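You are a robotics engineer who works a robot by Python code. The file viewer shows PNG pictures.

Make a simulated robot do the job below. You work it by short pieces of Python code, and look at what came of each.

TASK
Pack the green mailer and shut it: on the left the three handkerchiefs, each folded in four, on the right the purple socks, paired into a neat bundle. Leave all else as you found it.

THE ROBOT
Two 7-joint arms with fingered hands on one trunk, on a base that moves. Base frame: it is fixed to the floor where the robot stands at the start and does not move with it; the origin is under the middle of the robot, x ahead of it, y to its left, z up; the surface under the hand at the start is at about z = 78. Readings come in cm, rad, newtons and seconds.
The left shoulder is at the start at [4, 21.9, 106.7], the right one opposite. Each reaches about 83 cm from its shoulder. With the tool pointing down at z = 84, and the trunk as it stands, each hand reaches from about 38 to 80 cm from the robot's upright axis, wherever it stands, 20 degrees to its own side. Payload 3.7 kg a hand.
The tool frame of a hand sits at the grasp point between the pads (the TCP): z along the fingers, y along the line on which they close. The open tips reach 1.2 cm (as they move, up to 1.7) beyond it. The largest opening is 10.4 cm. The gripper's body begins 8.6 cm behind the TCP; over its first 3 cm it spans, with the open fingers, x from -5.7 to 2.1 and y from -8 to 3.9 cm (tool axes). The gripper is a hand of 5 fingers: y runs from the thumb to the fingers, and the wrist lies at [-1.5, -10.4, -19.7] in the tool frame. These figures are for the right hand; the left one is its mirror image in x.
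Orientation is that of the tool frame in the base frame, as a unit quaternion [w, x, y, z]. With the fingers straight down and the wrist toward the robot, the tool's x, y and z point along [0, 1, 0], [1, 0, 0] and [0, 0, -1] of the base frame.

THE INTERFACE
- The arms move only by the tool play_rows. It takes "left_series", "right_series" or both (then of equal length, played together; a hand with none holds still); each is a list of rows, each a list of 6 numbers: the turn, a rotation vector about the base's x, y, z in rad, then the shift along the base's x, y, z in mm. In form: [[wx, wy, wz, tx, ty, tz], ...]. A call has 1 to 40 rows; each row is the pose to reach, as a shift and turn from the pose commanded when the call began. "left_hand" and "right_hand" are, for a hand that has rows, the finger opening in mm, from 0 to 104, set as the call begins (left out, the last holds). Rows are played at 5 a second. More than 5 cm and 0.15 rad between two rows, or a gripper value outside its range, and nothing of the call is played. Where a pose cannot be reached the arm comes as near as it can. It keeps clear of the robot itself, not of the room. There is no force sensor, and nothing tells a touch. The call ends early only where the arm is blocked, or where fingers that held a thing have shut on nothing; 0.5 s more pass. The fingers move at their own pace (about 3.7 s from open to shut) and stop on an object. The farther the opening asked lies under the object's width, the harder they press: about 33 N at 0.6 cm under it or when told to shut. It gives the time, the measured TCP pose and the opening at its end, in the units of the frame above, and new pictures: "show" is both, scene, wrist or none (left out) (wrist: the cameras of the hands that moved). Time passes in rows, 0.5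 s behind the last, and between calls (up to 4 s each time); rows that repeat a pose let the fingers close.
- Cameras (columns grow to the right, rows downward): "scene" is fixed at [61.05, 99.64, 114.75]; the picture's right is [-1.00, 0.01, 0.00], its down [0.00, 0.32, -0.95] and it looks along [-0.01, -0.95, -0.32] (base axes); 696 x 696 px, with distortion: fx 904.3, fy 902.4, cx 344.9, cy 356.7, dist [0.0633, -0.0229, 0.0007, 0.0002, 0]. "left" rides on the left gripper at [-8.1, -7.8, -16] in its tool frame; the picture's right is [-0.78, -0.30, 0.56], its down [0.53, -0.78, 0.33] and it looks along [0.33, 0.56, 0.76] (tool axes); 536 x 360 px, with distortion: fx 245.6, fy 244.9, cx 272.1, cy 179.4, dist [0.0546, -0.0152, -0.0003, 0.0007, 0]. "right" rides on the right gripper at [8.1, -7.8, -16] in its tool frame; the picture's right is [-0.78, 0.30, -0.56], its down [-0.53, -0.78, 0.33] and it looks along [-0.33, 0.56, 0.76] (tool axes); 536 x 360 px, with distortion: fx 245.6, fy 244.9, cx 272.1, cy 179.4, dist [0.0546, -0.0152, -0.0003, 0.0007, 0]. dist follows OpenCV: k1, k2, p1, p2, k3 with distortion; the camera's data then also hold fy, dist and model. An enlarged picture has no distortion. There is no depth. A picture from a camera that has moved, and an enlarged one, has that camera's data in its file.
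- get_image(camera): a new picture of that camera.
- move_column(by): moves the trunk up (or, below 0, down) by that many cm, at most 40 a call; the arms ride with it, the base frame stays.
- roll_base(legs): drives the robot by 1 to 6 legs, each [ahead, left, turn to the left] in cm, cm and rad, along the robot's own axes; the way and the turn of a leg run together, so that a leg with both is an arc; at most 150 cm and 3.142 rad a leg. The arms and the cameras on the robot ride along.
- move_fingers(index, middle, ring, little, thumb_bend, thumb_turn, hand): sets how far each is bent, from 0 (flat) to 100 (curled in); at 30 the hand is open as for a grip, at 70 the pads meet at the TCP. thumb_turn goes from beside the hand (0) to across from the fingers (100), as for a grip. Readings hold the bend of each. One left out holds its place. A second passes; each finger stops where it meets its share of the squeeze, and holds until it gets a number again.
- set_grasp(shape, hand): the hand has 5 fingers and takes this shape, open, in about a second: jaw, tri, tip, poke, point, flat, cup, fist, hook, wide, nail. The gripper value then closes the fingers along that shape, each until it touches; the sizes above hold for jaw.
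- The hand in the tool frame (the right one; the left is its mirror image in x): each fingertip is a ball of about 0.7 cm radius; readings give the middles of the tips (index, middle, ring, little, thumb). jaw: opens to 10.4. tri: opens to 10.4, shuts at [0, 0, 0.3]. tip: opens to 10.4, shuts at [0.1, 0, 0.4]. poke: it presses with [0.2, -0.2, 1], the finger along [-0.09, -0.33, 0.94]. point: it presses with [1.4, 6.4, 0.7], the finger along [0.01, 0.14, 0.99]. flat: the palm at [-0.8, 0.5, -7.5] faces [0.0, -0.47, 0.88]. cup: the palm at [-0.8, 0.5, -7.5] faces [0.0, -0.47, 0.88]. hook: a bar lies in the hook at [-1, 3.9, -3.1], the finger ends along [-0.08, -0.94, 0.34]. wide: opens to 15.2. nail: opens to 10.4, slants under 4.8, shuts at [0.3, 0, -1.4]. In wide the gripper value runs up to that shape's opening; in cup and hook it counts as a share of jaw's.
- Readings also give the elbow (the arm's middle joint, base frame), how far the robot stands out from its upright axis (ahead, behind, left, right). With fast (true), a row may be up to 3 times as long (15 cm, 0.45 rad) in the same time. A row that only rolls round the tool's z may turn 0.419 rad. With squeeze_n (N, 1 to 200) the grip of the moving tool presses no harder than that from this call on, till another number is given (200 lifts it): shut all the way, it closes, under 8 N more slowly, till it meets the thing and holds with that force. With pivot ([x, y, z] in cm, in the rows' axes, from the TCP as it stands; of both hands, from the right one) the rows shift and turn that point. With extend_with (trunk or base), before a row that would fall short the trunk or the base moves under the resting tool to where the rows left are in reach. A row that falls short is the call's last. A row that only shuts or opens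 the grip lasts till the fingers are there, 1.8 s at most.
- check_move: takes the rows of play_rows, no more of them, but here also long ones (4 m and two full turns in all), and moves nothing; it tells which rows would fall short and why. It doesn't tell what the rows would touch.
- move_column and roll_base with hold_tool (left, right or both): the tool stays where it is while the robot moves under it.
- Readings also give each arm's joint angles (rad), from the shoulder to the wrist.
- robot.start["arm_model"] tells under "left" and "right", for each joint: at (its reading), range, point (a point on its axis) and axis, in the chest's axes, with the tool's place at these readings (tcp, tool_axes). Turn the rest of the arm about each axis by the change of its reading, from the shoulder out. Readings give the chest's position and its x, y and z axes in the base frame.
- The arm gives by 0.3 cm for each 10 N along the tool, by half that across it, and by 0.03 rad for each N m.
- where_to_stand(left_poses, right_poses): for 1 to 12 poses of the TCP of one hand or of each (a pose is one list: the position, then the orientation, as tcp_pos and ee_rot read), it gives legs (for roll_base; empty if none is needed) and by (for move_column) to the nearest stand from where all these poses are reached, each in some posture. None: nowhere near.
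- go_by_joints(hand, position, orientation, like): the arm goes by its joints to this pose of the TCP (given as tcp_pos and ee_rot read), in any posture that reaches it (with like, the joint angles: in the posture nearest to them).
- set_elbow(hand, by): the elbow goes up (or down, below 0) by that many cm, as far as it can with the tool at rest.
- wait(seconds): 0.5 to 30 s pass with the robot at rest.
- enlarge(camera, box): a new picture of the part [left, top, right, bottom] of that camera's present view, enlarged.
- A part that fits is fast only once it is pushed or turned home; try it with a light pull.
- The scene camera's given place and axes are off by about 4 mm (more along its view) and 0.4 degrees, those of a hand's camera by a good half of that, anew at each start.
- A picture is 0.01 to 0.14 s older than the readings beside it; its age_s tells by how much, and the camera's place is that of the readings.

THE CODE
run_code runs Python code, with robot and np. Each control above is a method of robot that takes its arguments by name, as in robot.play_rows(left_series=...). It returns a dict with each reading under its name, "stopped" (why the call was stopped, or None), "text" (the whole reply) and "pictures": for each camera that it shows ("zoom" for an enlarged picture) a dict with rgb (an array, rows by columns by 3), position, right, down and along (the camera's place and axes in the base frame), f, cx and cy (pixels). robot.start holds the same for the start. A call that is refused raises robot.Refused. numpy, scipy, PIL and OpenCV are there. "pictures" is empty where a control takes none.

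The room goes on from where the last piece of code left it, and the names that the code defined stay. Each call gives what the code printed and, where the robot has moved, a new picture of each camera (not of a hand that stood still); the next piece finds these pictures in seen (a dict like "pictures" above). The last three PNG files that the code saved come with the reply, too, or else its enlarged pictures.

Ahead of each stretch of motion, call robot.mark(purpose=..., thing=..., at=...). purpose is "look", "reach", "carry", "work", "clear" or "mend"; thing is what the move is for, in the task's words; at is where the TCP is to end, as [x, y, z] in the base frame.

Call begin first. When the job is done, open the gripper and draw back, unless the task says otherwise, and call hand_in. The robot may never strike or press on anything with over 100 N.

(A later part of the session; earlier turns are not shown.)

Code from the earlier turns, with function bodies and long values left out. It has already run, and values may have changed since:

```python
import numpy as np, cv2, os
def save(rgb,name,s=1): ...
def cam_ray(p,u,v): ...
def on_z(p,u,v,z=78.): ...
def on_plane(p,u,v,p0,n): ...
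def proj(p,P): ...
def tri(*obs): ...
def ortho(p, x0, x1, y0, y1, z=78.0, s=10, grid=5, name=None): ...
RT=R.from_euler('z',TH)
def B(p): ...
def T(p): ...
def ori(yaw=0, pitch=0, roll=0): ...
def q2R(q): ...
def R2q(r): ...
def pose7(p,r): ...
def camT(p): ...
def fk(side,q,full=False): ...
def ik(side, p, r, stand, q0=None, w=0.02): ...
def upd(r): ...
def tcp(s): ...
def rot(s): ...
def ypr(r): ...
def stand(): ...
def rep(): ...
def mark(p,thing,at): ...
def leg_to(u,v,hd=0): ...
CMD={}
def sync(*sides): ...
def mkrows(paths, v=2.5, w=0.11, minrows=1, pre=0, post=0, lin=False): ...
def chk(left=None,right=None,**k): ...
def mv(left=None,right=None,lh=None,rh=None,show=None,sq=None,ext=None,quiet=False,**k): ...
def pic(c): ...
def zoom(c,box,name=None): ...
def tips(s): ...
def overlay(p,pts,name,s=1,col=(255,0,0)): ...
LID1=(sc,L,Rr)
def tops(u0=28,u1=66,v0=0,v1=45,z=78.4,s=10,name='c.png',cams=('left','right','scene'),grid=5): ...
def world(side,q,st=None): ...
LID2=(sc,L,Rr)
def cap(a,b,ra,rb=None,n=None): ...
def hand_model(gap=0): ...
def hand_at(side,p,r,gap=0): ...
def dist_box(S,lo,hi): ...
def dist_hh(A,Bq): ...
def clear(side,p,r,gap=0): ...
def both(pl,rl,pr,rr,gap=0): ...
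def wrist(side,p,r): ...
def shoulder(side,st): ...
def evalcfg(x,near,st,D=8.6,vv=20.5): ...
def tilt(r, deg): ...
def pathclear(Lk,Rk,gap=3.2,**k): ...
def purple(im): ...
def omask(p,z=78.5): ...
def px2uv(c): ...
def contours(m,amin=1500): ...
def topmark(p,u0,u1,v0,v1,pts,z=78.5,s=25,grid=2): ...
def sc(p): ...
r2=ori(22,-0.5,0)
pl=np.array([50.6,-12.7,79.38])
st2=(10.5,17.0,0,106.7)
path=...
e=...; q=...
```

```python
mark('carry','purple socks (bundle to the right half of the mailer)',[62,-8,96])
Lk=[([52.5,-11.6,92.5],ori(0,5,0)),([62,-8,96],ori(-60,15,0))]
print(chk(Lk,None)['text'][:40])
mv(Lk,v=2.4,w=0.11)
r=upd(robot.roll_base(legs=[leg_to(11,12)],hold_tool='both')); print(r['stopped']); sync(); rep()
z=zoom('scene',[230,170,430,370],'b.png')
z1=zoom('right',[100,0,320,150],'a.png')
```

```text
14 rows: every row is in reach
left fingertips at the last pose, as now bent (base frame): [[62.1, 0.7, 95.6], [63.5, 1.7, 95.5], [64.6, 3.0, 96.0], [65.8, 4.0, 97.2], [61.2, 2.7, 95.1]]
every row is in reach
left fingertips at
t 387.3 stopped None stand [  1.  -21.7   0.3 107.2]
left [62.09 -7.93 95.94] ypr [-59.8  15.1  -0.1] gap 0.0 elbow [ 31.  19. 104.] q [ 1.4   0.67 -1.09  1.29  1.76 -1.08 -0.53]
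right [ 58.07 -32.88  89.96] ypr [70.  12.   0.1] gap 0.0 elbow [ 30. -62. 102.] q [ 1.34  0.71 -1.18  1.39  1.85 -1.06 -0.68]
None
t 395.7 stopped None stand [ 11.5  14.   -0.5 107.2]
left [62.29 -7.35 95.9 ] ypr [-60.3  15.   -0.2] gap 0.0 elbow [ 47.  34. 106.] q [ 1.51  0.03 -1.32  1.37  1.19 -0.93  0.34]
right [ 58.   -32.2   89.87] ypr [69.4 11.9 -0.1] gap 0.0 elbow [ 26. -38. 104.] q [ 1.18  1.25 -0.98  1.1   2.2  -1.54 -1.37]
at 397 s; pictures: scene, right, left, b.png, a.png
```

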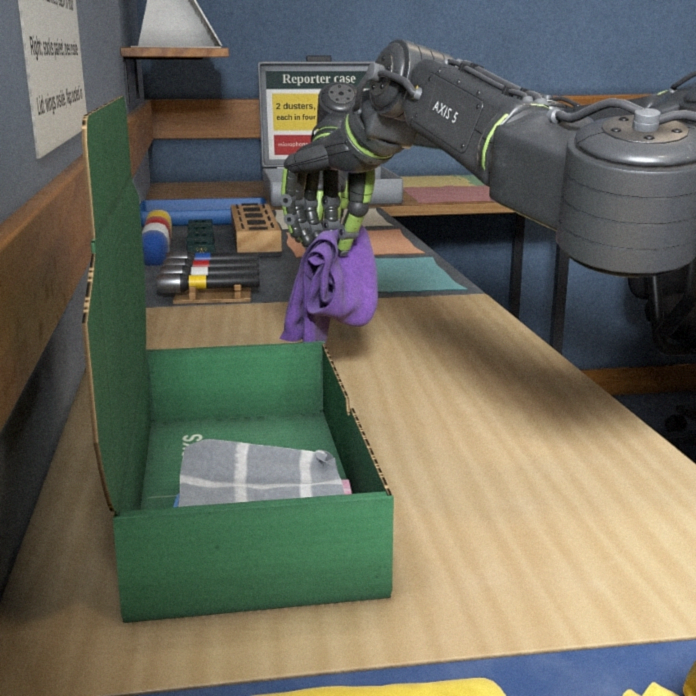

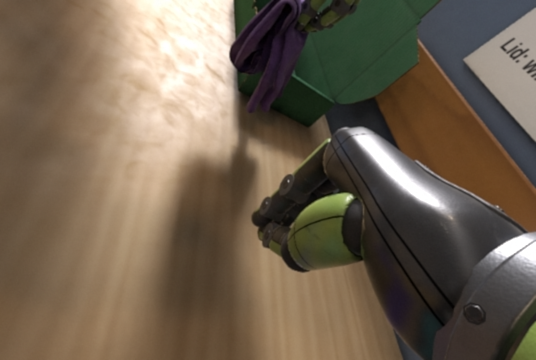

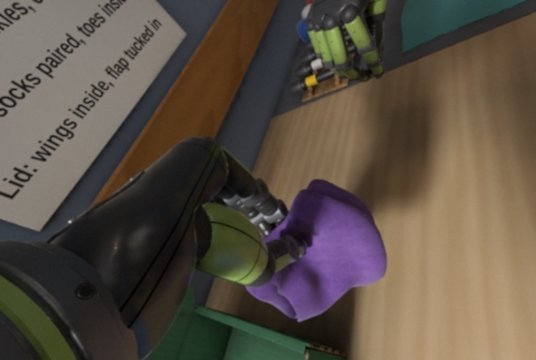

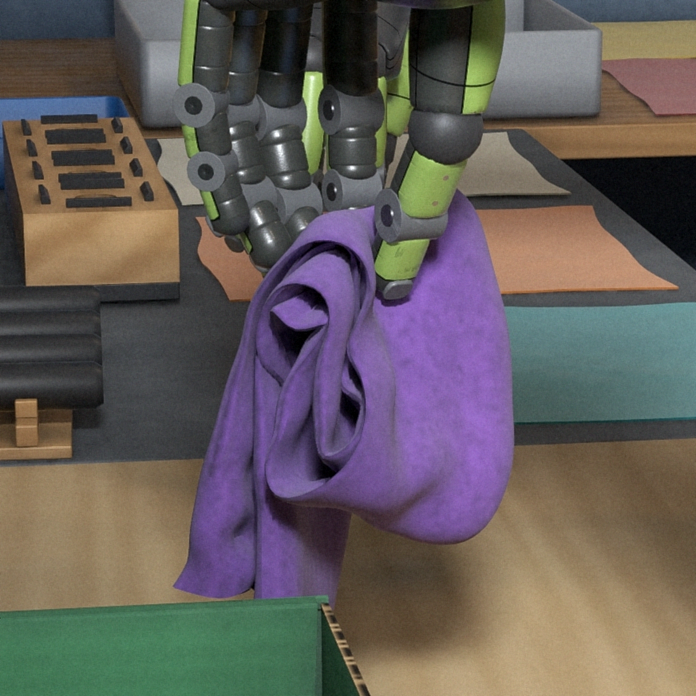

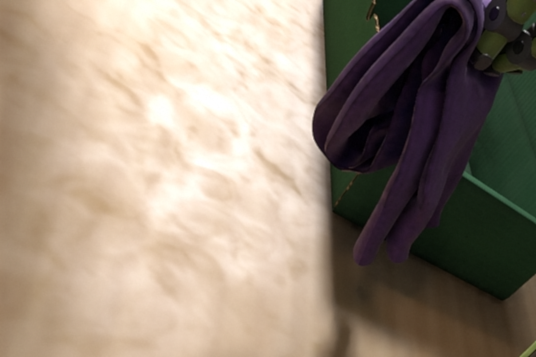

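```python
pL=pic('left')
print('fold bottom',tri((z,450,543),(z1,350,170)),'cuff far',tri((z,175,587),(z1,437,225)), 'cuff near',tri((z,300,612),(z1,362,266)))
print('fold left end',tri((z,290,500),(pL,300,320)),'fold right',tri((z,505,480),(pL,386,265)))
Lk=[([68.5,-6,95],ori(-76,21,0)),([71.5,-3.5,92],ori(-85,25,0)),([71.7,1.5,90.3],ori(-89,25,0)),([71.7,6,86.6],ori(-90,25,0)),([71.7,10.2,84],ori(-90,26,0)),([71.7,13.6,82.6],ori(-90,26,0))]
print(chk(Lk,None)['text'][:400])
```

```text
fold bottom (array([59.02, -6.12, 85.93]), [0.95, 0.95]) cuff far (array([67.39, -5.14, 85.12]), [0.39, 0.39]) cuff near (array([62.73, -9.58, 82.5 ]), [0.21, 0.21])
fold left end (array([63.7 , -1.93, 88.44]), [0.09, 0.09]) fold right (array([56.48, -7.43, 87.49]), [0.46, 0.46])
14 rows: every row is in reach
left fingertips at the last pose, as now bent (base frame): [[68.2, 23.7, 82.4], [69.9, 24.1, 82.3], [71.5, 24.5, 82.6], [73.0, 25.1, 83.8], [68.0, 25.6, 81.5]]
every row is in reach
left fingertips at the last pose, as now bent (base frame): [[68.2, 23.7, 82.4], [69.9, 24.1, 82.3], [71.5, 24.5, 82.6], [73.0, 25.1, 83.8], [68.0, 25.6, 81.5]]
at 397 s; pictures: scene
```

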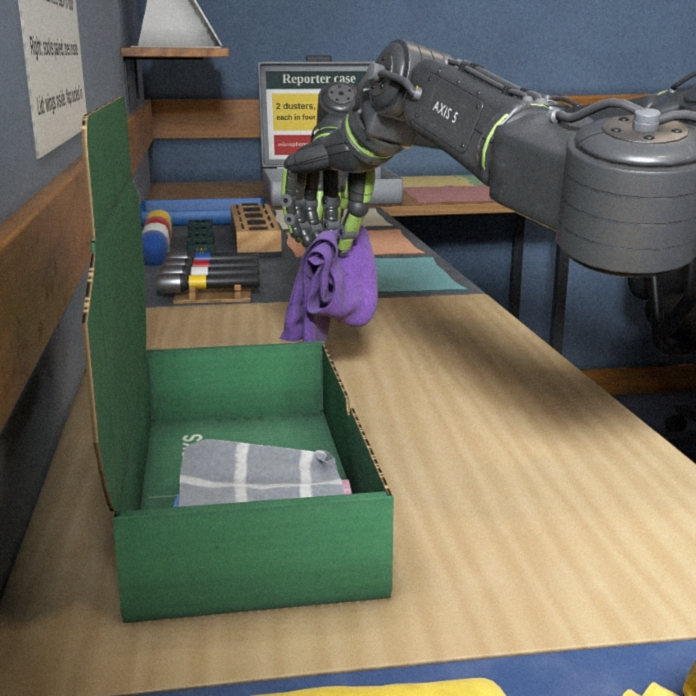

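```python
Lk=[([68.8,-6,95],ori(-76,21,0)),([71.8,-3.5,92.3],ori(-85,25,0)),([72,1.5,90.6],ori(-89,25,0)),([72,6.5,86.9],ori(-90,25,0)),([72,10.8,84.3],ori(-90,25,0)),([72,14.2,82.9],ori(-90,25,0))]
mark('carry','purple socks (lay the bundle in the right half)',Lk[-1][0])
mv(Lk,v=1.8)
z=zoom('scene',[130,320,400,540],'b.png')
```

```text
t 401.6 stopped None stand [ 11.5  14.   -0.5 107.3]
left [71.94 14.22 82.96] ypr [-90.1  25.   -0.1] gap 0.0 elbow [45. 41. 99.] q [ 1.26  0.25 -1.16  0.67  2.2  -1.22 -1.43]
right [ 57.99 -32.18  89.88] ypr [69.4 11.9 -0.1] gap 0.0 elbow [ 26. -38. 104.] q [ 1.18  1.25 -0.98  1.1   2.2  -1.54 -1.37]
at 402 s; pictures: scene, left, b.png
```

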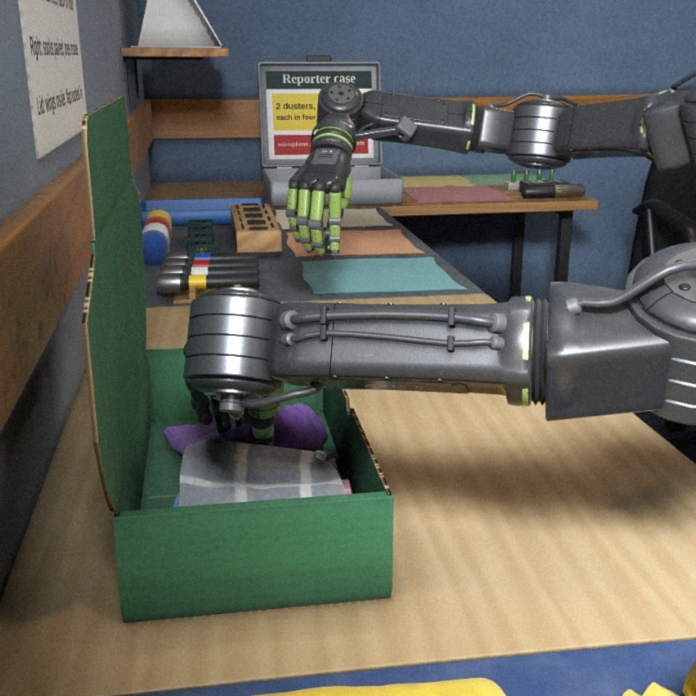

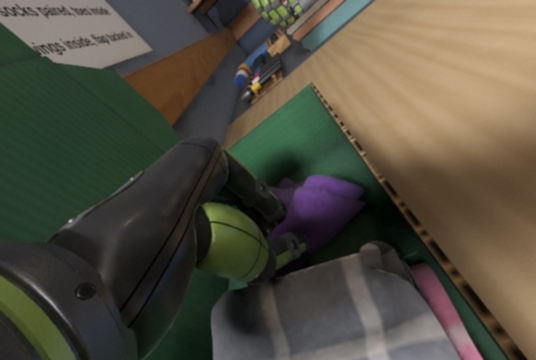

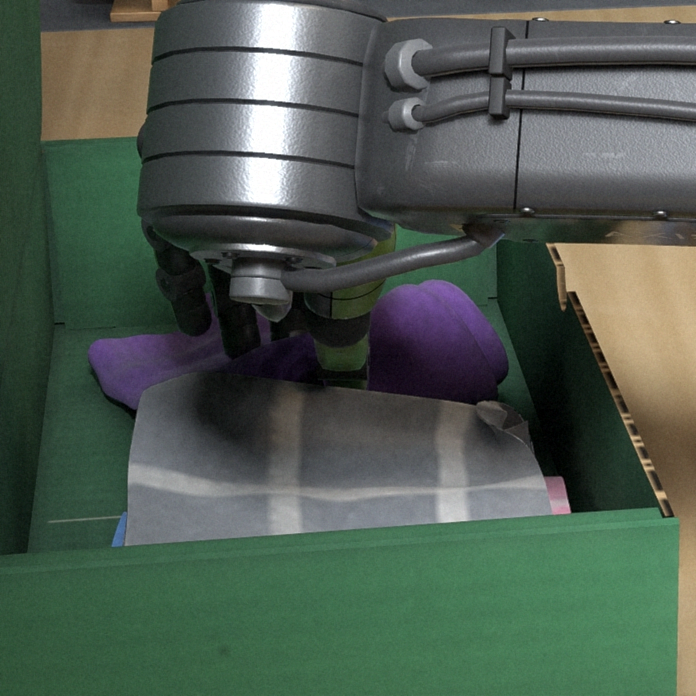

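```python
def front(p,v0=-12,v1=48,z0=82,z1=116,u0=81.7,lean=3.5,s=12,grid=2):
    vs=v1-(np.arange(int((v1-v0)*s))+.5)/s; zs=z1-(np.arange(int((z1-z0)*s))+.5)/s
    Z,V=np.meshgrid(zs,vs,indexing='ij'); U=u0+(Z-86.3)*np.tan(np.radians(lean))
    uv=proj(p,np.stack([U.ravel(),V.ravel(),Z.ravel()],1)).reshape(*Z.shape,2).astype(np.float32)
    im=cv2.remap(np.ascontiguousarray(p['rgb']).astype(np.uint8),uv[...,0],uv[...,1],cv2.INTER_CUBIC)
    im=np.clip(im*1.6,0,255).astype(np.uint8); ov=im.copy()
    for zz in range(int(z0),int(z1)+1,grid): cv2.line(ov,(0,int((z1-zz)*s)),(im.shape[1],int((z1-zz)*s)),(255,255,0),1)
    for vv in range(int(v0),int(v1)+1,grid): cv2.line(ov,(int((v1-vv)*s),0),(int((v1-vv)*s),im.shape[0]),(255,255,0),1)
    im=cv2.addWeighted(ov,.2,im,.8,0)
    for zz in range(int(z0),int(z1)+1,grid): cv2.putText(im,str(zz),(2,int((z1-zz)*s)-2),0,.35,(255,255,255),1)
    for vv in range(int(v0),int(v1)+1,2*grid): cv2.putText(im,str(vv),(int((v1-vv)*s)+2,12),0,.35,(255,255,255),1)
    return im
save(np.vstack([np.hstack([front(L_[1]),front(L_[2])]) for L_ in (LID1,LID2)]),'a.png')
save(np.vstack([np.hstack([L_[1]['rgb'],L_[2]['rgb']]) for L_ in (LID1,LID2)]),'b.png')
zl=zoom('scene',[20,80,260,540],'c.png')
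```

```text
at 402 s; pictures: a.png, b.png, c.png
```

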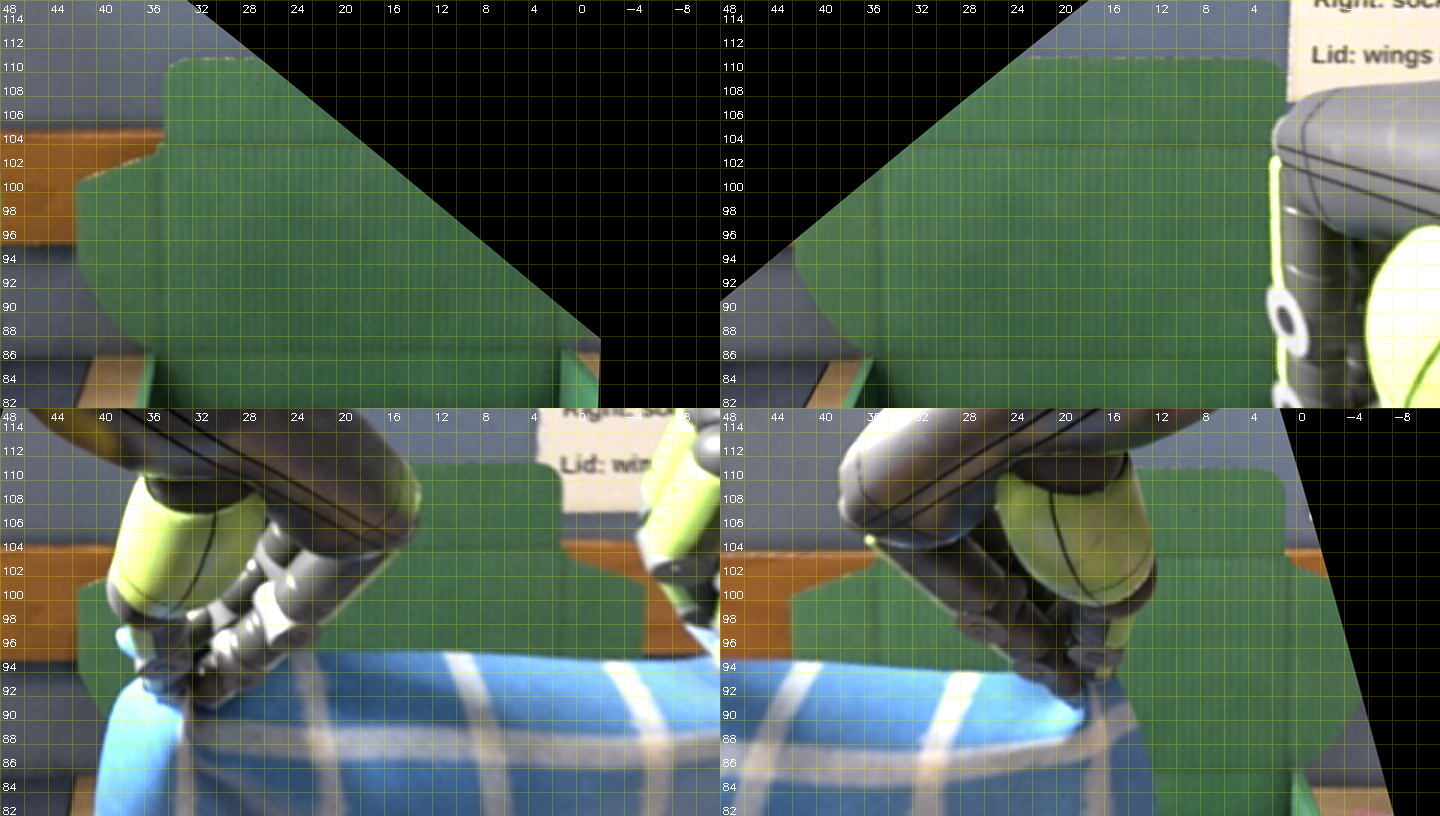

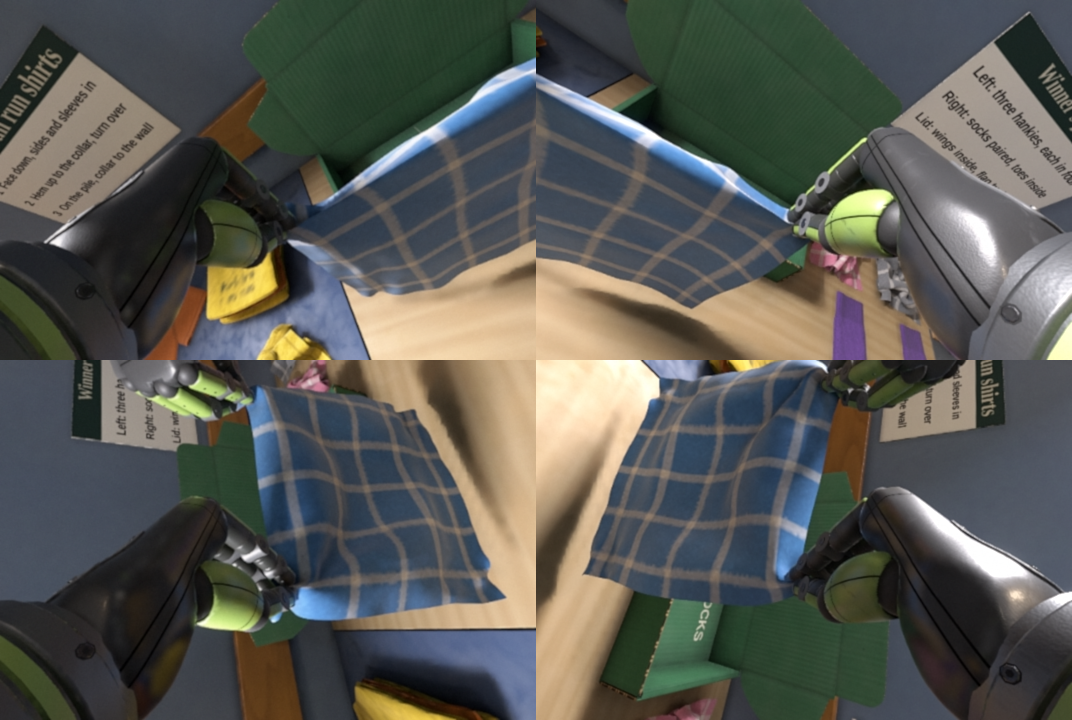

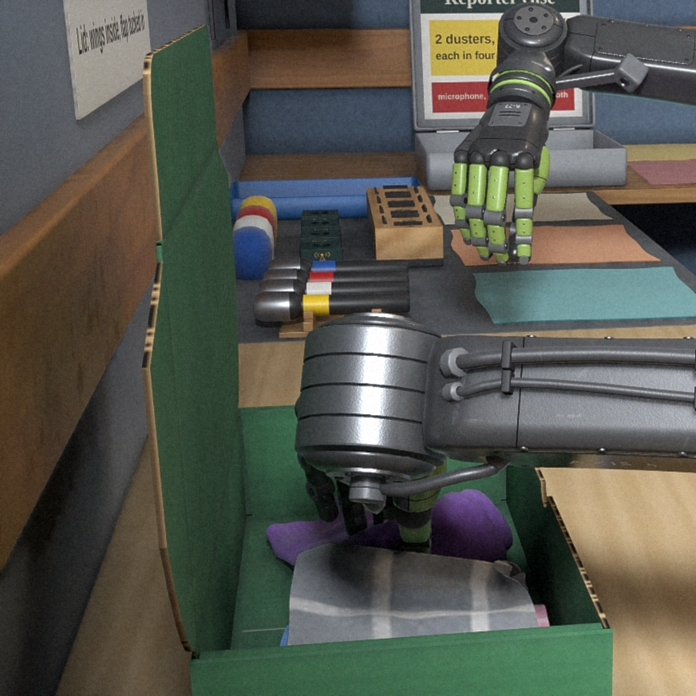

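```python
Rk=[([64,-22,95],ori(58,13,0)),([71,-8.5,99],ori(45,14,0))]
for p,r in Rk: both(CMD['left'][0],CMD['left'][1],np.array(p),r,3)
print(chk(None,Rk)['text'][:40])
mark('reach','lid of the green mailer (right wing)',Rk[-1][0])
mv(right=Rk,rh=70,v=3)
z1=zoom('right',[40,40,280,240],'a.png')
tops(60,84,-2,24,z=81,s=20,grid=2,cams=('right','left'))
```

```text
L {'front': 5.9, 'back': 4.1, 'lid': 3.1, 'left': 5.3, 'right': 9.6} 
 R {'front': 21.0, 'back': 26.4, 'lid': 18.4, 'left': 54.4, 'right': 21.0}  hh 31.8
 L {'front': 5.9, 'back': 4.1, 'lid': 3.1, 'left': 5.3, 'right': 9.6} 
 R {'front': 15.6, 'back': 16.2, 'lid': 5.6, 'left': 42.4, 'right': 13.6}  hh 20.0
13 rows: every row is in reach
right fingertips at the last pose, as now bent (base frame): [[71.0, 2.7, 98.7], [72.7, 1.8, 98.8], [73.9, 0.8, 99.0], [75.0, -0.2, 100.4], [71.4, 1.6, 98.9]]
every row is in reach
right fingertips a
t 404.7 stopped None stand [ 11.5  14.   -0.5 107.2]
left [72.02 14.25 82.9 ] ypr [-90.1  24.9  -0.1] gap 0.0 elbow [45. 41. 99.] q [ 1.26  0.25 -1.17  0.67  2.2  -1.22 -1.42]
right [71.03 -8.44 99.08] ypr [45.  13.8  0.3] gap 7.02 elbow [ 37. -32. 106.] q [ 1.45  0.88 -1.1   1.44  1.68 -1.08 -0.29]
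at 405 s; pictures: scene, right, a.png, c.png
```

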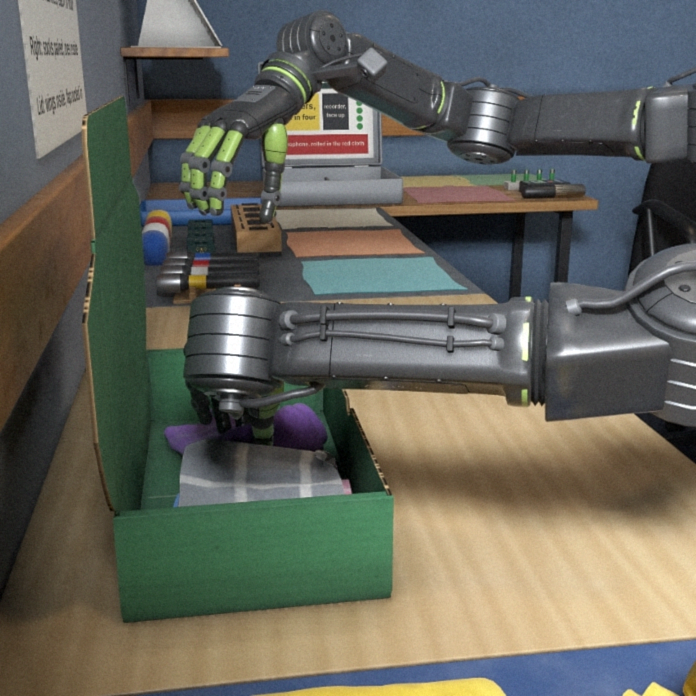

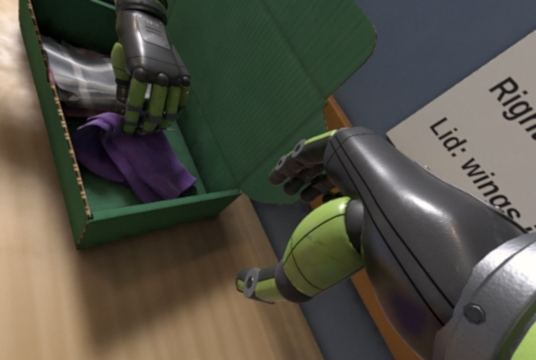

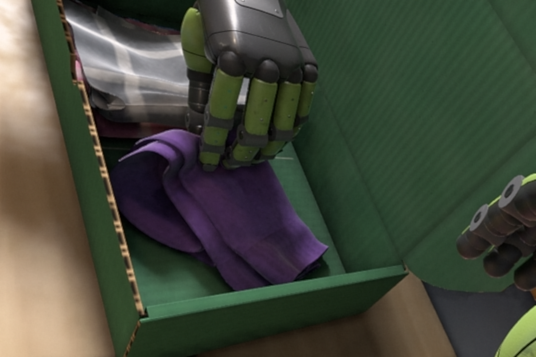

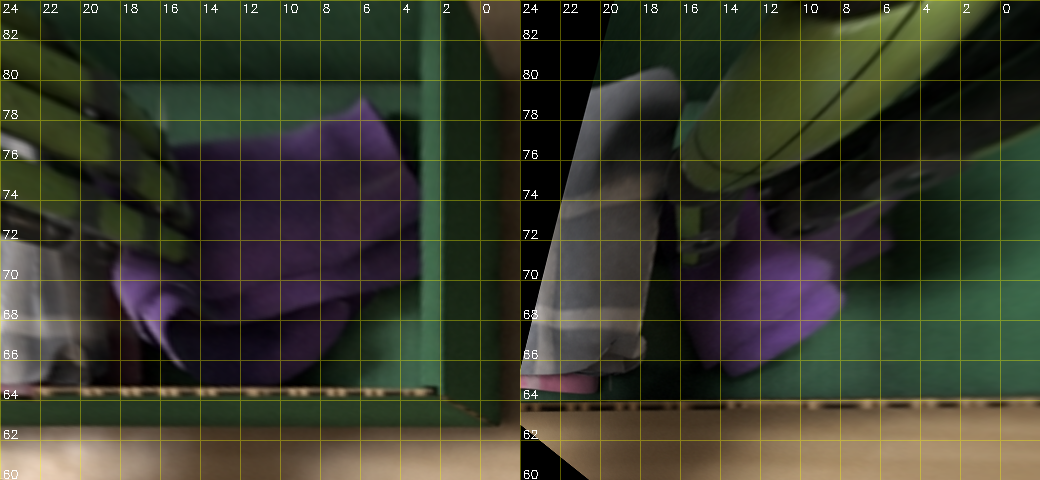

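```python
Lk=[([72,14.2,85.3],ori(-90,24,0)),([71.5,16,90.5],ori(-85,20,0)),([70,26,97],ori(-65,16,0))]
print(chk(Lk,None)['text'][:40])
mark('clear','purple socks',Lk[-1][0])
mv(Lk,lh=42,pre=3,v=2.2)
z1=zoom('right',[40,60,240,230],'a.png')
z2=zoom('scene',[130,340,400,540],'b.png')
tops(60,84,-2,38,z=81.5,s=14,grid=2,cams=('right','left'))
```

```text
10 rows: every row is in reach
left fingertips at the last pose, as now bent (base frame): [[65.0, 35.4, 96.7], [66.2, 36.6, 96.7], [67.6, 37.6, 97.0], [68.8, 38.6, 98.3], [63.8, 37.0, 96.2]]
every row is in reach
left fingertips at
t 409.0 stopped None stand [ 11.5  14.   -0.5 107.2]
left [69.98 26.09 96.97] ypr [-65.2  15.9  -0.1] gap 4.32 elbow [ 40.  56. 107.] q [ 1.53  0.76 -1.3   1.37  1.98 -1.   -0.62]
right [71.01 -8.41 99.07] ypr [45.1 13.9  0.2] gap 7.02 elbow [ 37. -32. 106.] q [ 1.45  0.88 -1.1   1.44  1.68 -1.08 -0.29]
at 409 s; pictures: scene, left, a.png, b.png, c.png
```

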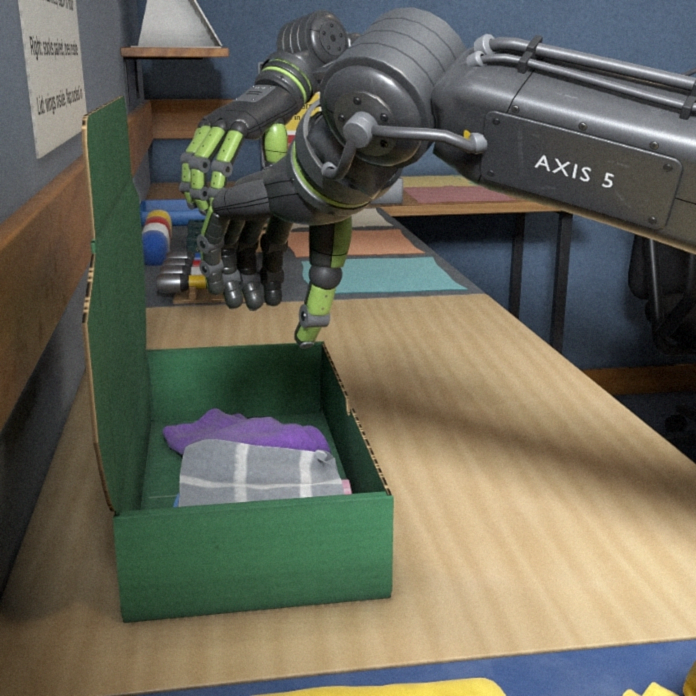

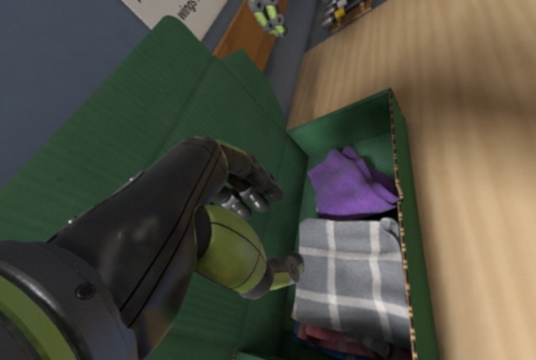

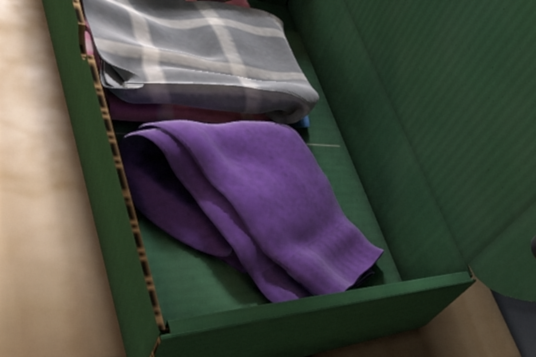

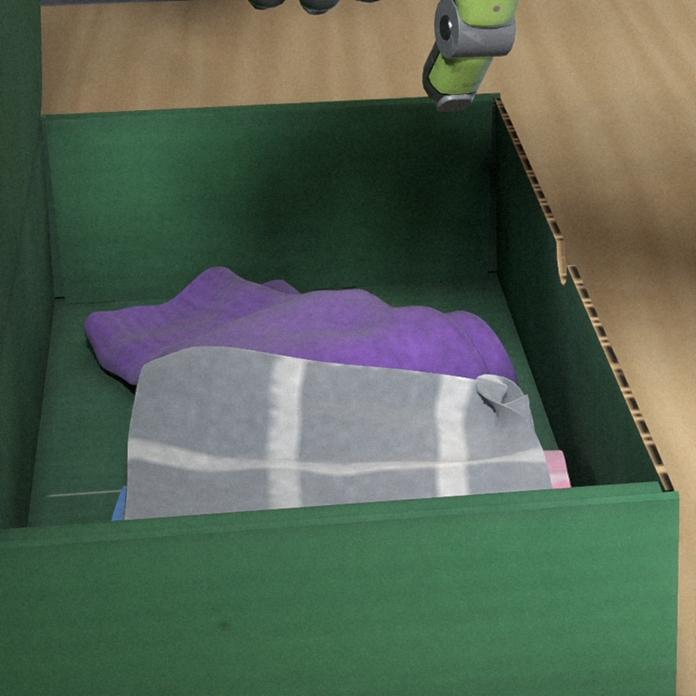

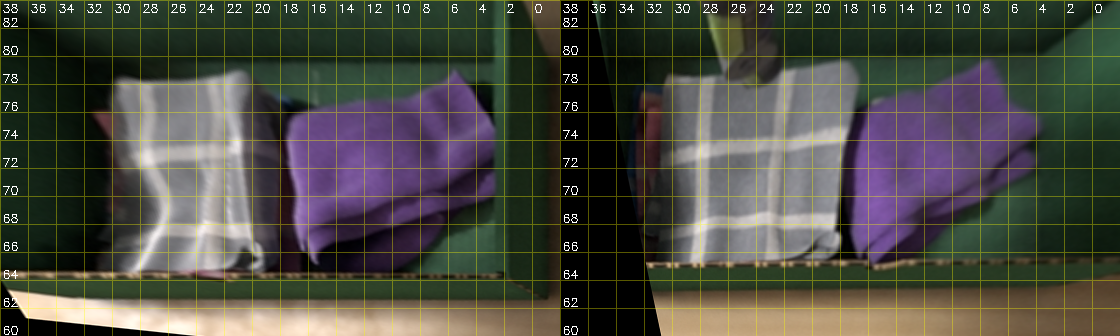

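```python
z3=zoom('left',[295,130,415,235],'c.png')
z1=zoom('right',[60,95,215,215],'a.png')
pR=pic('right'); pL=pic('left'); pS=pic('scene')
save(np.hstack([pL['rgb'],pR['rgb']]),'b.png')
```

```text
at 409 s; pictures: c.png, a.png, b.png
```

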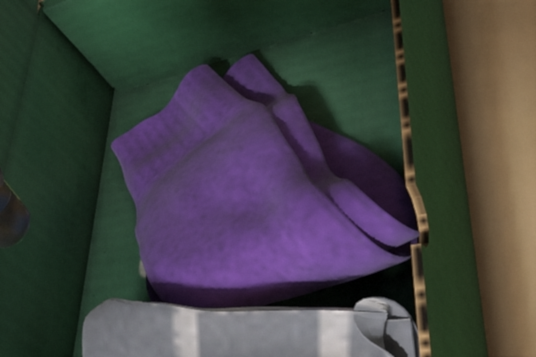

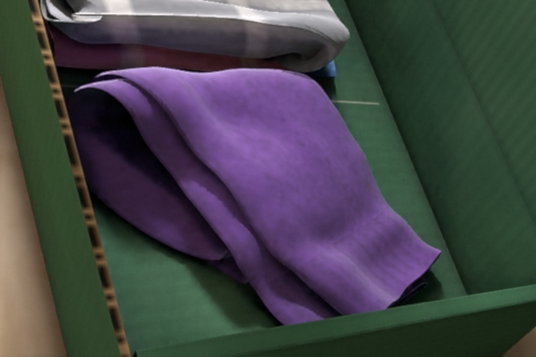

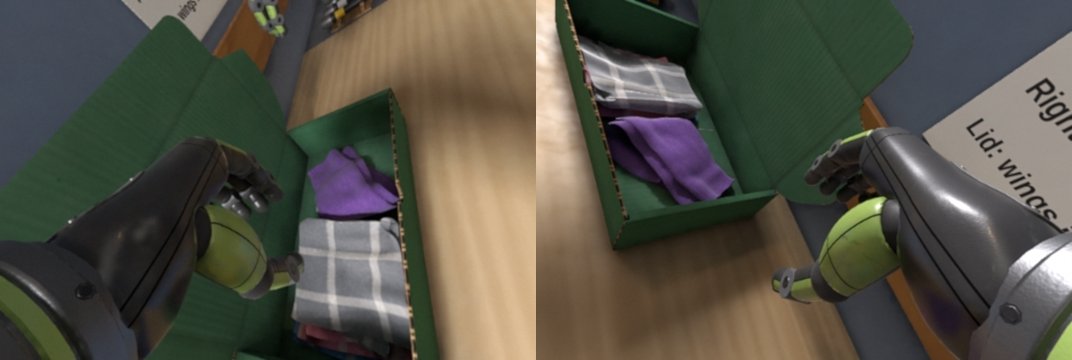

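```python
print('cuff far',tri((z3,111,146),(z1,441,252)))
print('cuff near top',on_z(z3,205,65,80.3).round(1),'lower cuff',on_z(z3,248,54,79).round(1))
print('fold near tips',tri((z3,417,238),(z1,75,90)),tri((z3,410,258),(z1,95,76)))
print('fold far',tri((z3,150,290),(z1,315,80)),'heel',tri((z3,318,125),(z1,222,260)))
# box corners
print('FR outer top',tri((pL,390,89),(pR,627-536,221)),'BR top',tri((pL,287,130),(pR,776-536,193)))
# rail: intersect view planes of its edges
def edge_uz(obs):
    A=[];b=[]
    for p,u,v in obs:
        o,d=cam_ray(p,u,v); n=np.array([d[2],-d[0]]); n/=np.linalg.norm(n); A.append(n); b.append(n@o[[0,2]])
    return np.linalg.lstsq(np.array(A),np.array(b),rcond=None)[0].round(1)
for p,u,v in ((pR,885-536,265),(pR,924-536,358),(pR,868-536,100),(pL,262,70),(pL,277,30),(pL,240,10),(pS,0,395),(pS,75,255),(pS,0,215),(pS,75,160)):
    o,d=cam_ray(p,u,v); print((u,v),[ (o+d*(U-o[0])/d[0])[[1,2]].round(1).tolist() for U in (85,86,87,88,89)])
print('flap corner', tri((pL,213,57),(pR,863-536,98)), 'wing top outer',tri((pL,240,49),(pS,128,172)))
```

```text
cuff far (array([80.48,  6.3 , 79.88]), [0.28, 0.28])
cuff near top [75.2  2.7 80.3] lower cuff [73.4  1.5 79. ]
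fold near tips (array([65.15, 15.59, 81.06]), [0.07, 0.07]) (array([65.73, 16.37, 81.1 ]), [0.21, 0.21])
fold far (array([75.83, 16.68, 81.73]), [0.16, 0.16]) heel (array([69.54,  7.52, 79.05]), [0.13, 0.13])
FR outer top (array([6.376e+01, 2.000e-02, 8.590e+01]), [0.4, 0.4]) BR top (array([8.209e+01, 2.000e-02, 8.620e+01]), [0.32, 0.32])
(349, 265) [[-15.4, 94.9], [-15.6, 94.2], [-15.8, 93.6], [-15.9, 92.9], [-16.1, 92.3]]
(388, 358) [[-25.7, 93.3], [-26.3, 92.6], [-26.8, 91.9], [-27.4, 91.2], [-27.9, 90.5]]
(332, 100) [[2.4, 104.1], [2.9, 103.8], [3.4, 103.5], [3.8, 103.1], [4.3, 102.8]]
(262, 70) [[-10.5, 94.6], [-12.1, 94.0], [-13.7, 93.4], [-15.3, 92.8], [-16.9, 92.3]]
(277, 30) [[-25.8, 94.7], [-28.0, 94.1], [-30.2, 93.5], [-32.3, 93.0], [-34.5, 92.4]]
(240, 10) [[-17.5, 103.6], [-19.3, 103.4], [-21.2, 103.1], [-23.0, 102.9], [-24.9, 102.6]]
(0, 395) [[46.3, 99.0], [42.0, 97.4], [37.6, 95.8], [33.2, 94.2], [28.9, 92.6]]
(75, 255) [[15.9, 99.3], [8.5, 97.8], [1.1, 96.2], [-6.4, 94.7], [-13.8, 93.1]]
(0, 215) [[41.4, 106.8], [36.5, 106.0], [31.7, 105.2], [26.8, 104.4], [21.9, 103.6]]
(75, 160) [[10.2, 106.1], [2.2, 105.2], [-5.8, 104.4], [-13.9, 103.5], [-21.9, 102.6]]
flap corner (array([ 82.34,   1.75, 104.39]), [0.21, 0.21]) wing top outer (array([ 81.66,  -3.78, 102.46]), [0.92, 0.92])
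at 409 s; pictures: none, as the robot has not moved
```

```python
Lk=[([73,13,92],ori(-76,14,0)),([74.6,5.6,85],ori(-80,13,0)),([74.7,5.3,79.65],ori(-80,12,0))]
Lk2=[([73.7,7.1,79.65],ori(-87,10,0)),([72.6,8.6,79.8],ori(-95,8,0))]
for p,r in Lk+Lk2: both(np.array(p),r,CMD['right'][0],CMD['right'][1],0.2)
for p,r in Lk: both(np.array(p),r,np.array([73,-14,101]),ori(25,18,0),0.2)
print(chk(Lk+Lk2,None)['text'][:300])
tp=[np.array(Lk[-1][0])+(RT.inv()*Lk[-1][1]).apply([-x,y,.4]) for x,y in((.6,.3),(-1.1,.3),(-2.8,.3),(0,-.4))]
save(topmark(z3,62,84,-1,21,tp,z=79.6,s=28),'c.png')
```

```text
L {'front': 9.3, 'back': 7.2, 'lid': 3.1, 'left': 18.1, 'right': 11.6} 
 R {'front': 15.4, 'back': 16.9, 'lid': 6.3, 'left': 43.2, 'right': 13.8}  hh 16.7
 L {'front': 8.1, 'back': 1.6, 'lid': 1.4, 'left': 16.1, 'right': 1.7} 
 R {'front': 15.4, 'back': 16.9, 'lid': 6.3, 'left': 43.2, 'right': 13.8}  hh 11.9
 L {'front': 5.7, 'back': 1.1, 'lid': 1.3, 'left': 13.2, 'right': 0.7} 
 R {'front': 15.4, 'back': 16.9, 'lid': 6.3, 'left': 43.2, 'right': 13.8}  hh 14.7
 L {'front': 6.1, 'back': 2.0, 'lid': 2.1, 'left': 12.5, 'right': 2.2} 
 R {'front': 15.4, 'back': 16.9, 'lid': 6.3, 'left': 43.2, 'right': 13.8}  hh 15.6
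 L {'front': 6.6, 'back': 3.3, 'lid': 1.4, 'left': 12.4, 'right': 3.5} 
 R {'front': 15.4, 'back': 16.9, 'lid': 6.3, 'left': 43.2, 'right': 13.8}  hh 16.1
 L {'front': 9.3, 'back': 7.2, 'lid': 3.1, 'left': 18.1, 'right': 11.6} 
 R {'front': 20.9, 'back': 20.3, 'lid': 8.2, 'left': 49.1, 'right': 18.8}  hh 22.8
 L {'front': 8.1, 'back': 1.6, 'lid': 1.4, 'left': 16.1, 'right': 1.7} 
 R {'front': 20.9, 'back': 20.3, 'lid': 8.2, 'left': 49.1, 'right': 18.8}  hh 17.5
 L {'front': 5.7, 'back': 1.1, 'lid': 1.3, 'left': 13.2, 'right': 0.7} 
 R {'front': 20.9, 'back': 20.3, 'lid': 8.2, 'left': 49.1, 'right': 18.8}  hh 19.8
16 rows: left hand would fall short: row 14, 15, 16 (row 14: the arm is stretched; short by 0.7 cm and 0.052 rad; the last pose is in reach with the trunk moved by -10.0 cm; with extend_with the robot looks for a place from which the rows are in reach)
left fingertips at the last pose, as now bent (base frame): [[70.1, 16.5, 79.8], [71.7, 16.6, 79.9], [73.4, 16.6, 80.3], [74.9, 16.8, 81.5], [70.3, 22.1, 79.1]]
left hand would fall short: row 14, 15, 16 (row 14: the arm is stretched; short by 0.7 cm and 0.052 rad; the last pose is in reach with the trunk moved by -10.0 cm; with extend_with the robot looks for a place from which the rows are in reach)
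left fingertips at the last pose, as now bent (base fram
at 409 s; pictures: scene, c.png
```

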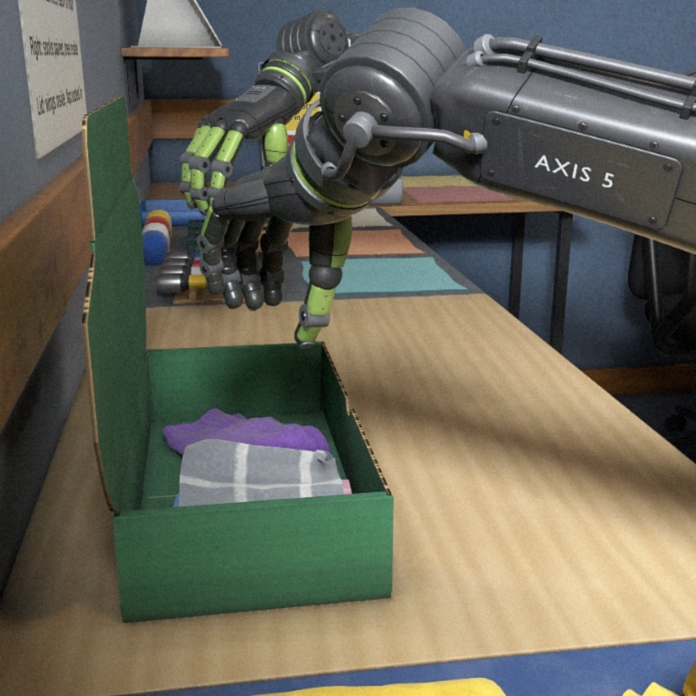

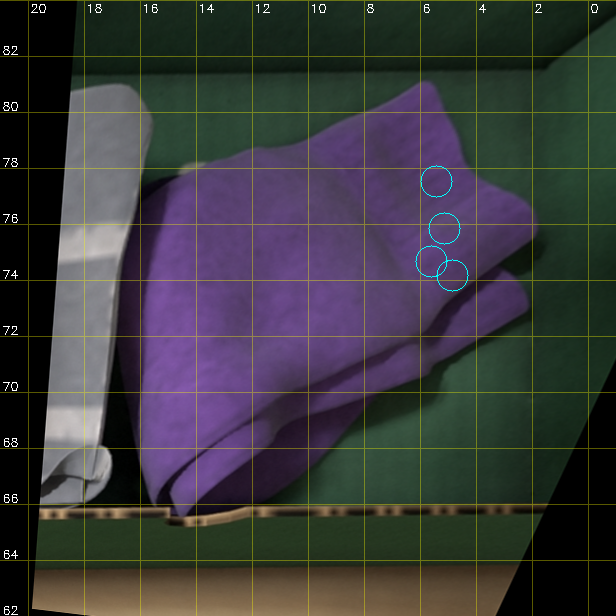

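```python
Lk=[([73,13,92],ori(-72,16,0)),([74.7,5.5,85],ori(-75,17,0)),([74.8,5.0,79.7],ori(-75,16,0))]
Lk2=[([73.8,6.8,79.7],ori(-79,15,0)),([72.7,8.5,79.85],ori(-84,14,0))]
for p,r in Lk+Lk2: both(np.array(p),r,CMD['right'][0],CMD['right'][1],0.2)
print(chk(Lk+Lk2,None)['text'][:300])
```

```text
L {'front': 9.1, 'back': 7.2, 'lid': 3.1, 'left': 17.6, 'right': 11.6} 
 R {'front': 15.4, 'back': 16.9, 'lid': 6.3, 'left': 43.2, 'right': 13.8}  hh 17.0
 L {'front': 7.7, 'back': 1.6, 'lid': 1.4, 'left': 14.8, 'right': 2.0} 
 R {'front': 15.4, 'back': 16.9, 'lid': 6.3, 'left': 43.2, 'right': 13.8}  hh 12.2
 L {'front': 4.8, 'back': 1.0, 'lid': 1.4, 'left': 12.1, 'right': 0.8} 
 R {'front': 15.4, 'back': 16.9, 'lid': 6.3, 'left': 43.2, 'right': 13.8}  hh 14.7
 L {'front': 5.1, 'back': 2.0, 'lid': 2.3, 'left': 10.9, 'right': 2.4} 
 R {'front': 15.4, 'back': 16.9, 'lid': 6.3, 'left': 43.2, 'right': 13.8}  hh 15.8
 L {'front': 5.4, 'back': 3.1, 'lid': 3.3, 'left': 10.0, 'right': 3.9} 
 R {'front': 15.4, 'back': 16.9, 'lid': 6.3, 'left': 43.2, 'right': 13.8}  hh 16.8
15 rows: every row is in reach
left fingertips at the last pose, as now bent (base frame): [[70.7, 16.4, 80.2], [72.4, 16.8, 80.3], [74.0, 17.2, 80.6], [75.4, 17.8, 81.8], [69.9, 21.9, 78.9]]
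every row is in reach
left fingertips at the last pose, as now bent (base frame): [[70.7, 16.4, 80.2], [72.4, 16.8, 80.3], [74.0, 17.2, 80.6], [75.4, 17.8, 81.8], [69.9, 21.9, 78.9]]
at 409 s; pictures: scene
```

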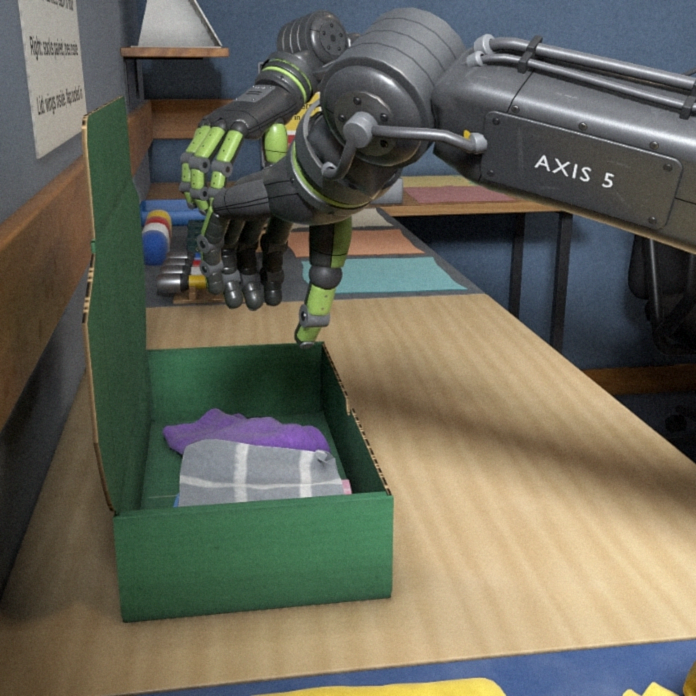

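```python
mark('work','purple socks (snug the cuffs to the bundle)',Lk2[-1][0])
mv(Lk,lh=0,v=2.2,post=1)
print(tips('left').round(1))
z1=zoom('right',[60,80,230,220],'a.png')
```

```text
t 412.7 stopped None stand [ 11.5  14.   -0.5 107.2]
left [74.79  4.94 79.76] ypr [-75.2  16.3   0.3] gap 0.0 elbow [46. 34. 99.] q [ 1.29  0.03 -1.28  0.59  1.98 -0.89 -1.09]
right [71.02 -8.49 99.03] ypr [45.1 13.9  0.3] gap 7.02 elbow [ 37. -32. 106.] q [ 1.45  0.88 -1.1   1.44  1.68 -1.08 -0.29]
[[74.   4.3 79.4]
 [75.9  4.8 79.6]
 [77.5  5.7 79.7]
 [78.9  6.2 81. ]
 [74.9  4.6 79.8]]
at 413 s; pictures: scene, left, a.png
```

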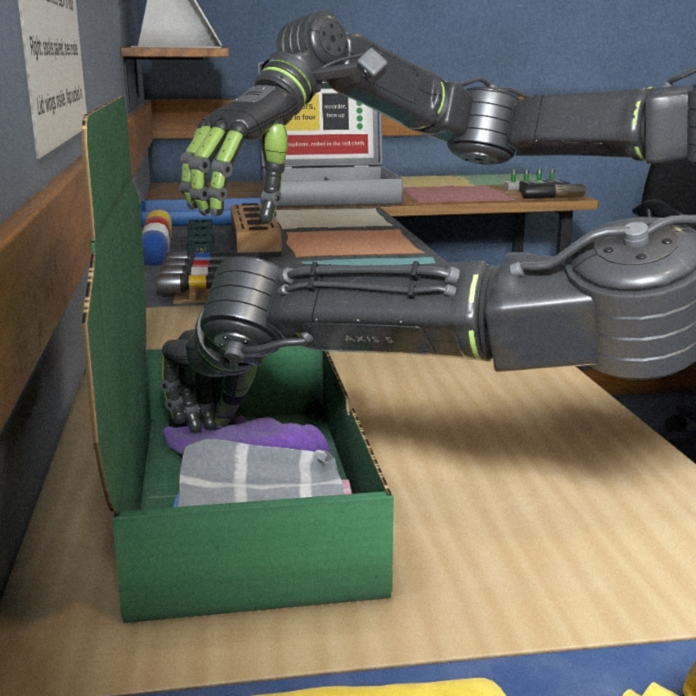

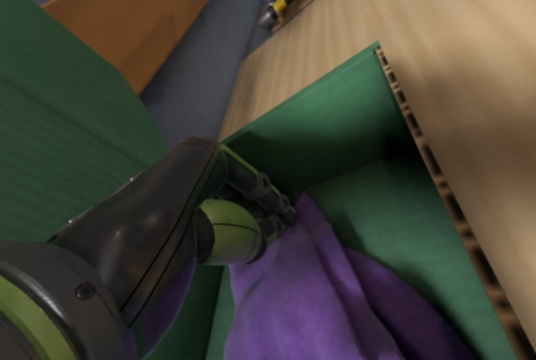

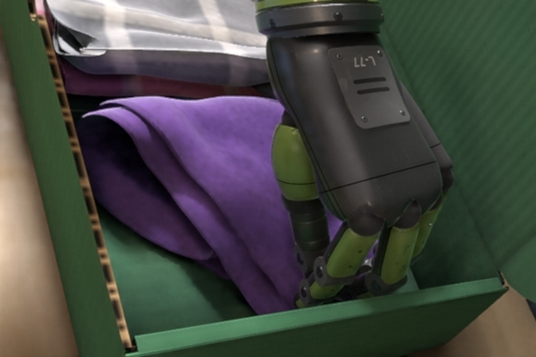

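```python
Lk2=[([74.5,5.5,79.58],ori(-76,16,0)),([73.7,7.0,79.6],ori(-79,15,0)),([72.7,8.5,79.75],ori(-84,14,0))]
mv(Lk2,v=0.9,post=1)
z1=zoom('right',[60,80,230,220],'a.png')
z2=zoom('scene',[130,340,400,540],'b.png')
```

```text
t 414.2 stopped None stand [ 11.5  14.   -0.5 107.2]
left [72.7   8.49 79.83] ypr [-83.9  14.1  -0.1] gap 0.0 elbow [46. 37. 99.] q [ 1.29  0.1  -1.26  0.65  1.99 -1.05 -1.19]
right [71.02 -8.46 99.04] ypr [45.1 13.9  0.3] gap 7.02 elbow [ 37. -32. 106.] q [ 1.45  0.88 -1.1   1.44  1.68 -1.08 -0.29]
at 414 s; pictures: scene, left, a.png, b.png
```

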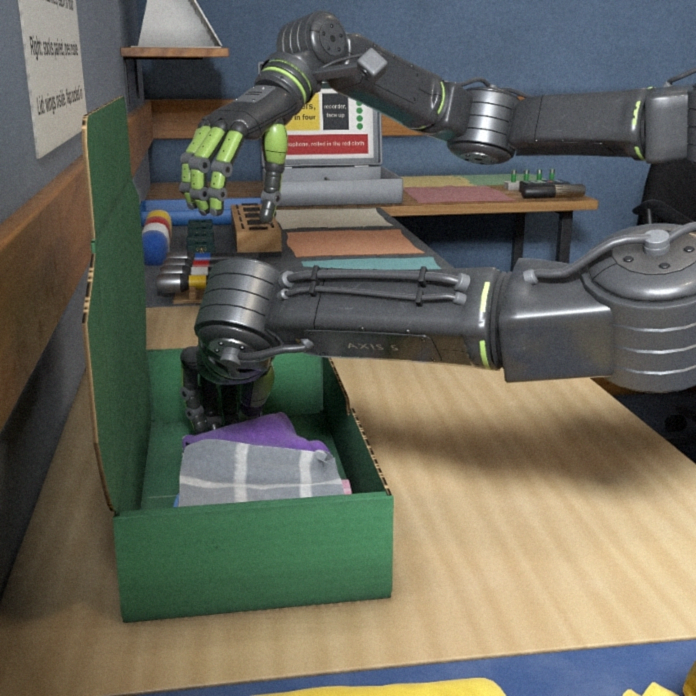

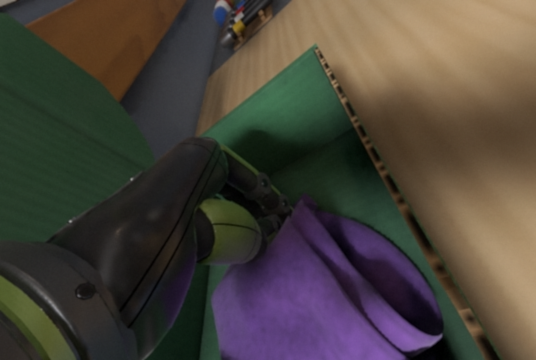

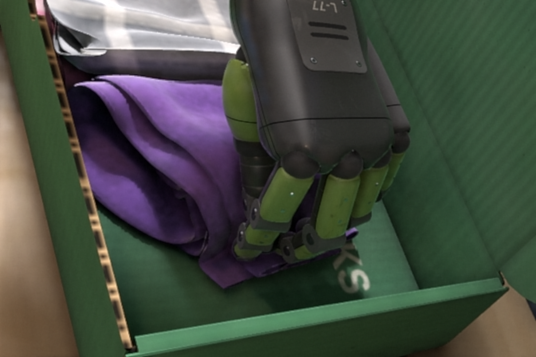

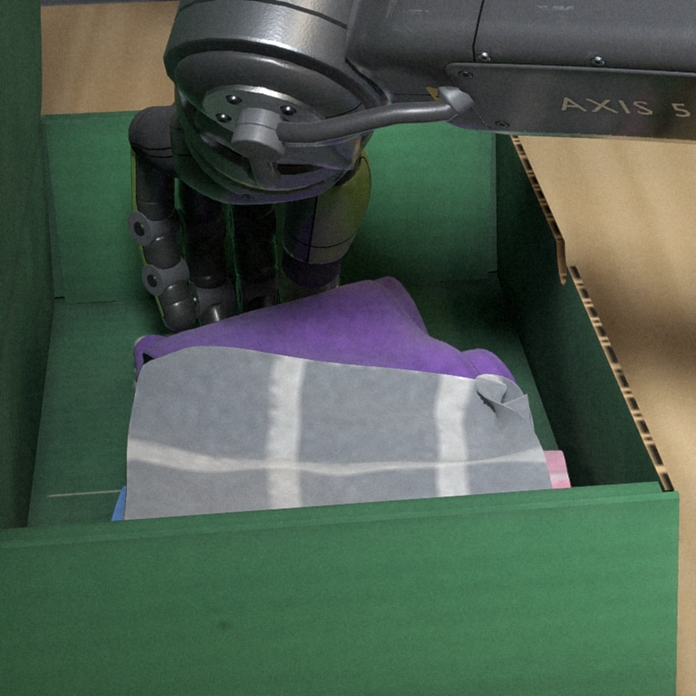

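```python
mark('clear','purple socks',[72,11.5,89])
mv([([72.7,7.9,83],ori(-84,14,0)),([72.3,9.5,87],ori(-84,14,0)),([72,13,89.5],ori(-84,14,0))],v=2)
z1=zoom('right',[60,80,230,220],'a.png')
z2=zoom('scene',[130,340,400,540],'b.png')
tops(60,84,-2,24,z=81,s=20,grid=2,cams=('right','left'))
```

```text
t 416.4 stopped None stand [ 11.5  14.   -0.5 107.2]
left [71.99 13.   89.49] ypr [-83.8  14.2  -0.2] gap 0.0 elbow [ 46.  43. 103.] q [ 1.42  0.29 -1.26  0.9   2.02 -1.14 -1.  ]
right [71.02 -8.48 99.03] ypr [45.1 13.9  0.3] gap 7.02 elbow [ 37. -32. 106.] q [ 1.45  0.88 -1.1   1.44  1.68 -1.08 -0.29]
at 416 s; pictures: scene, left, a.png, b.png, c.png
```

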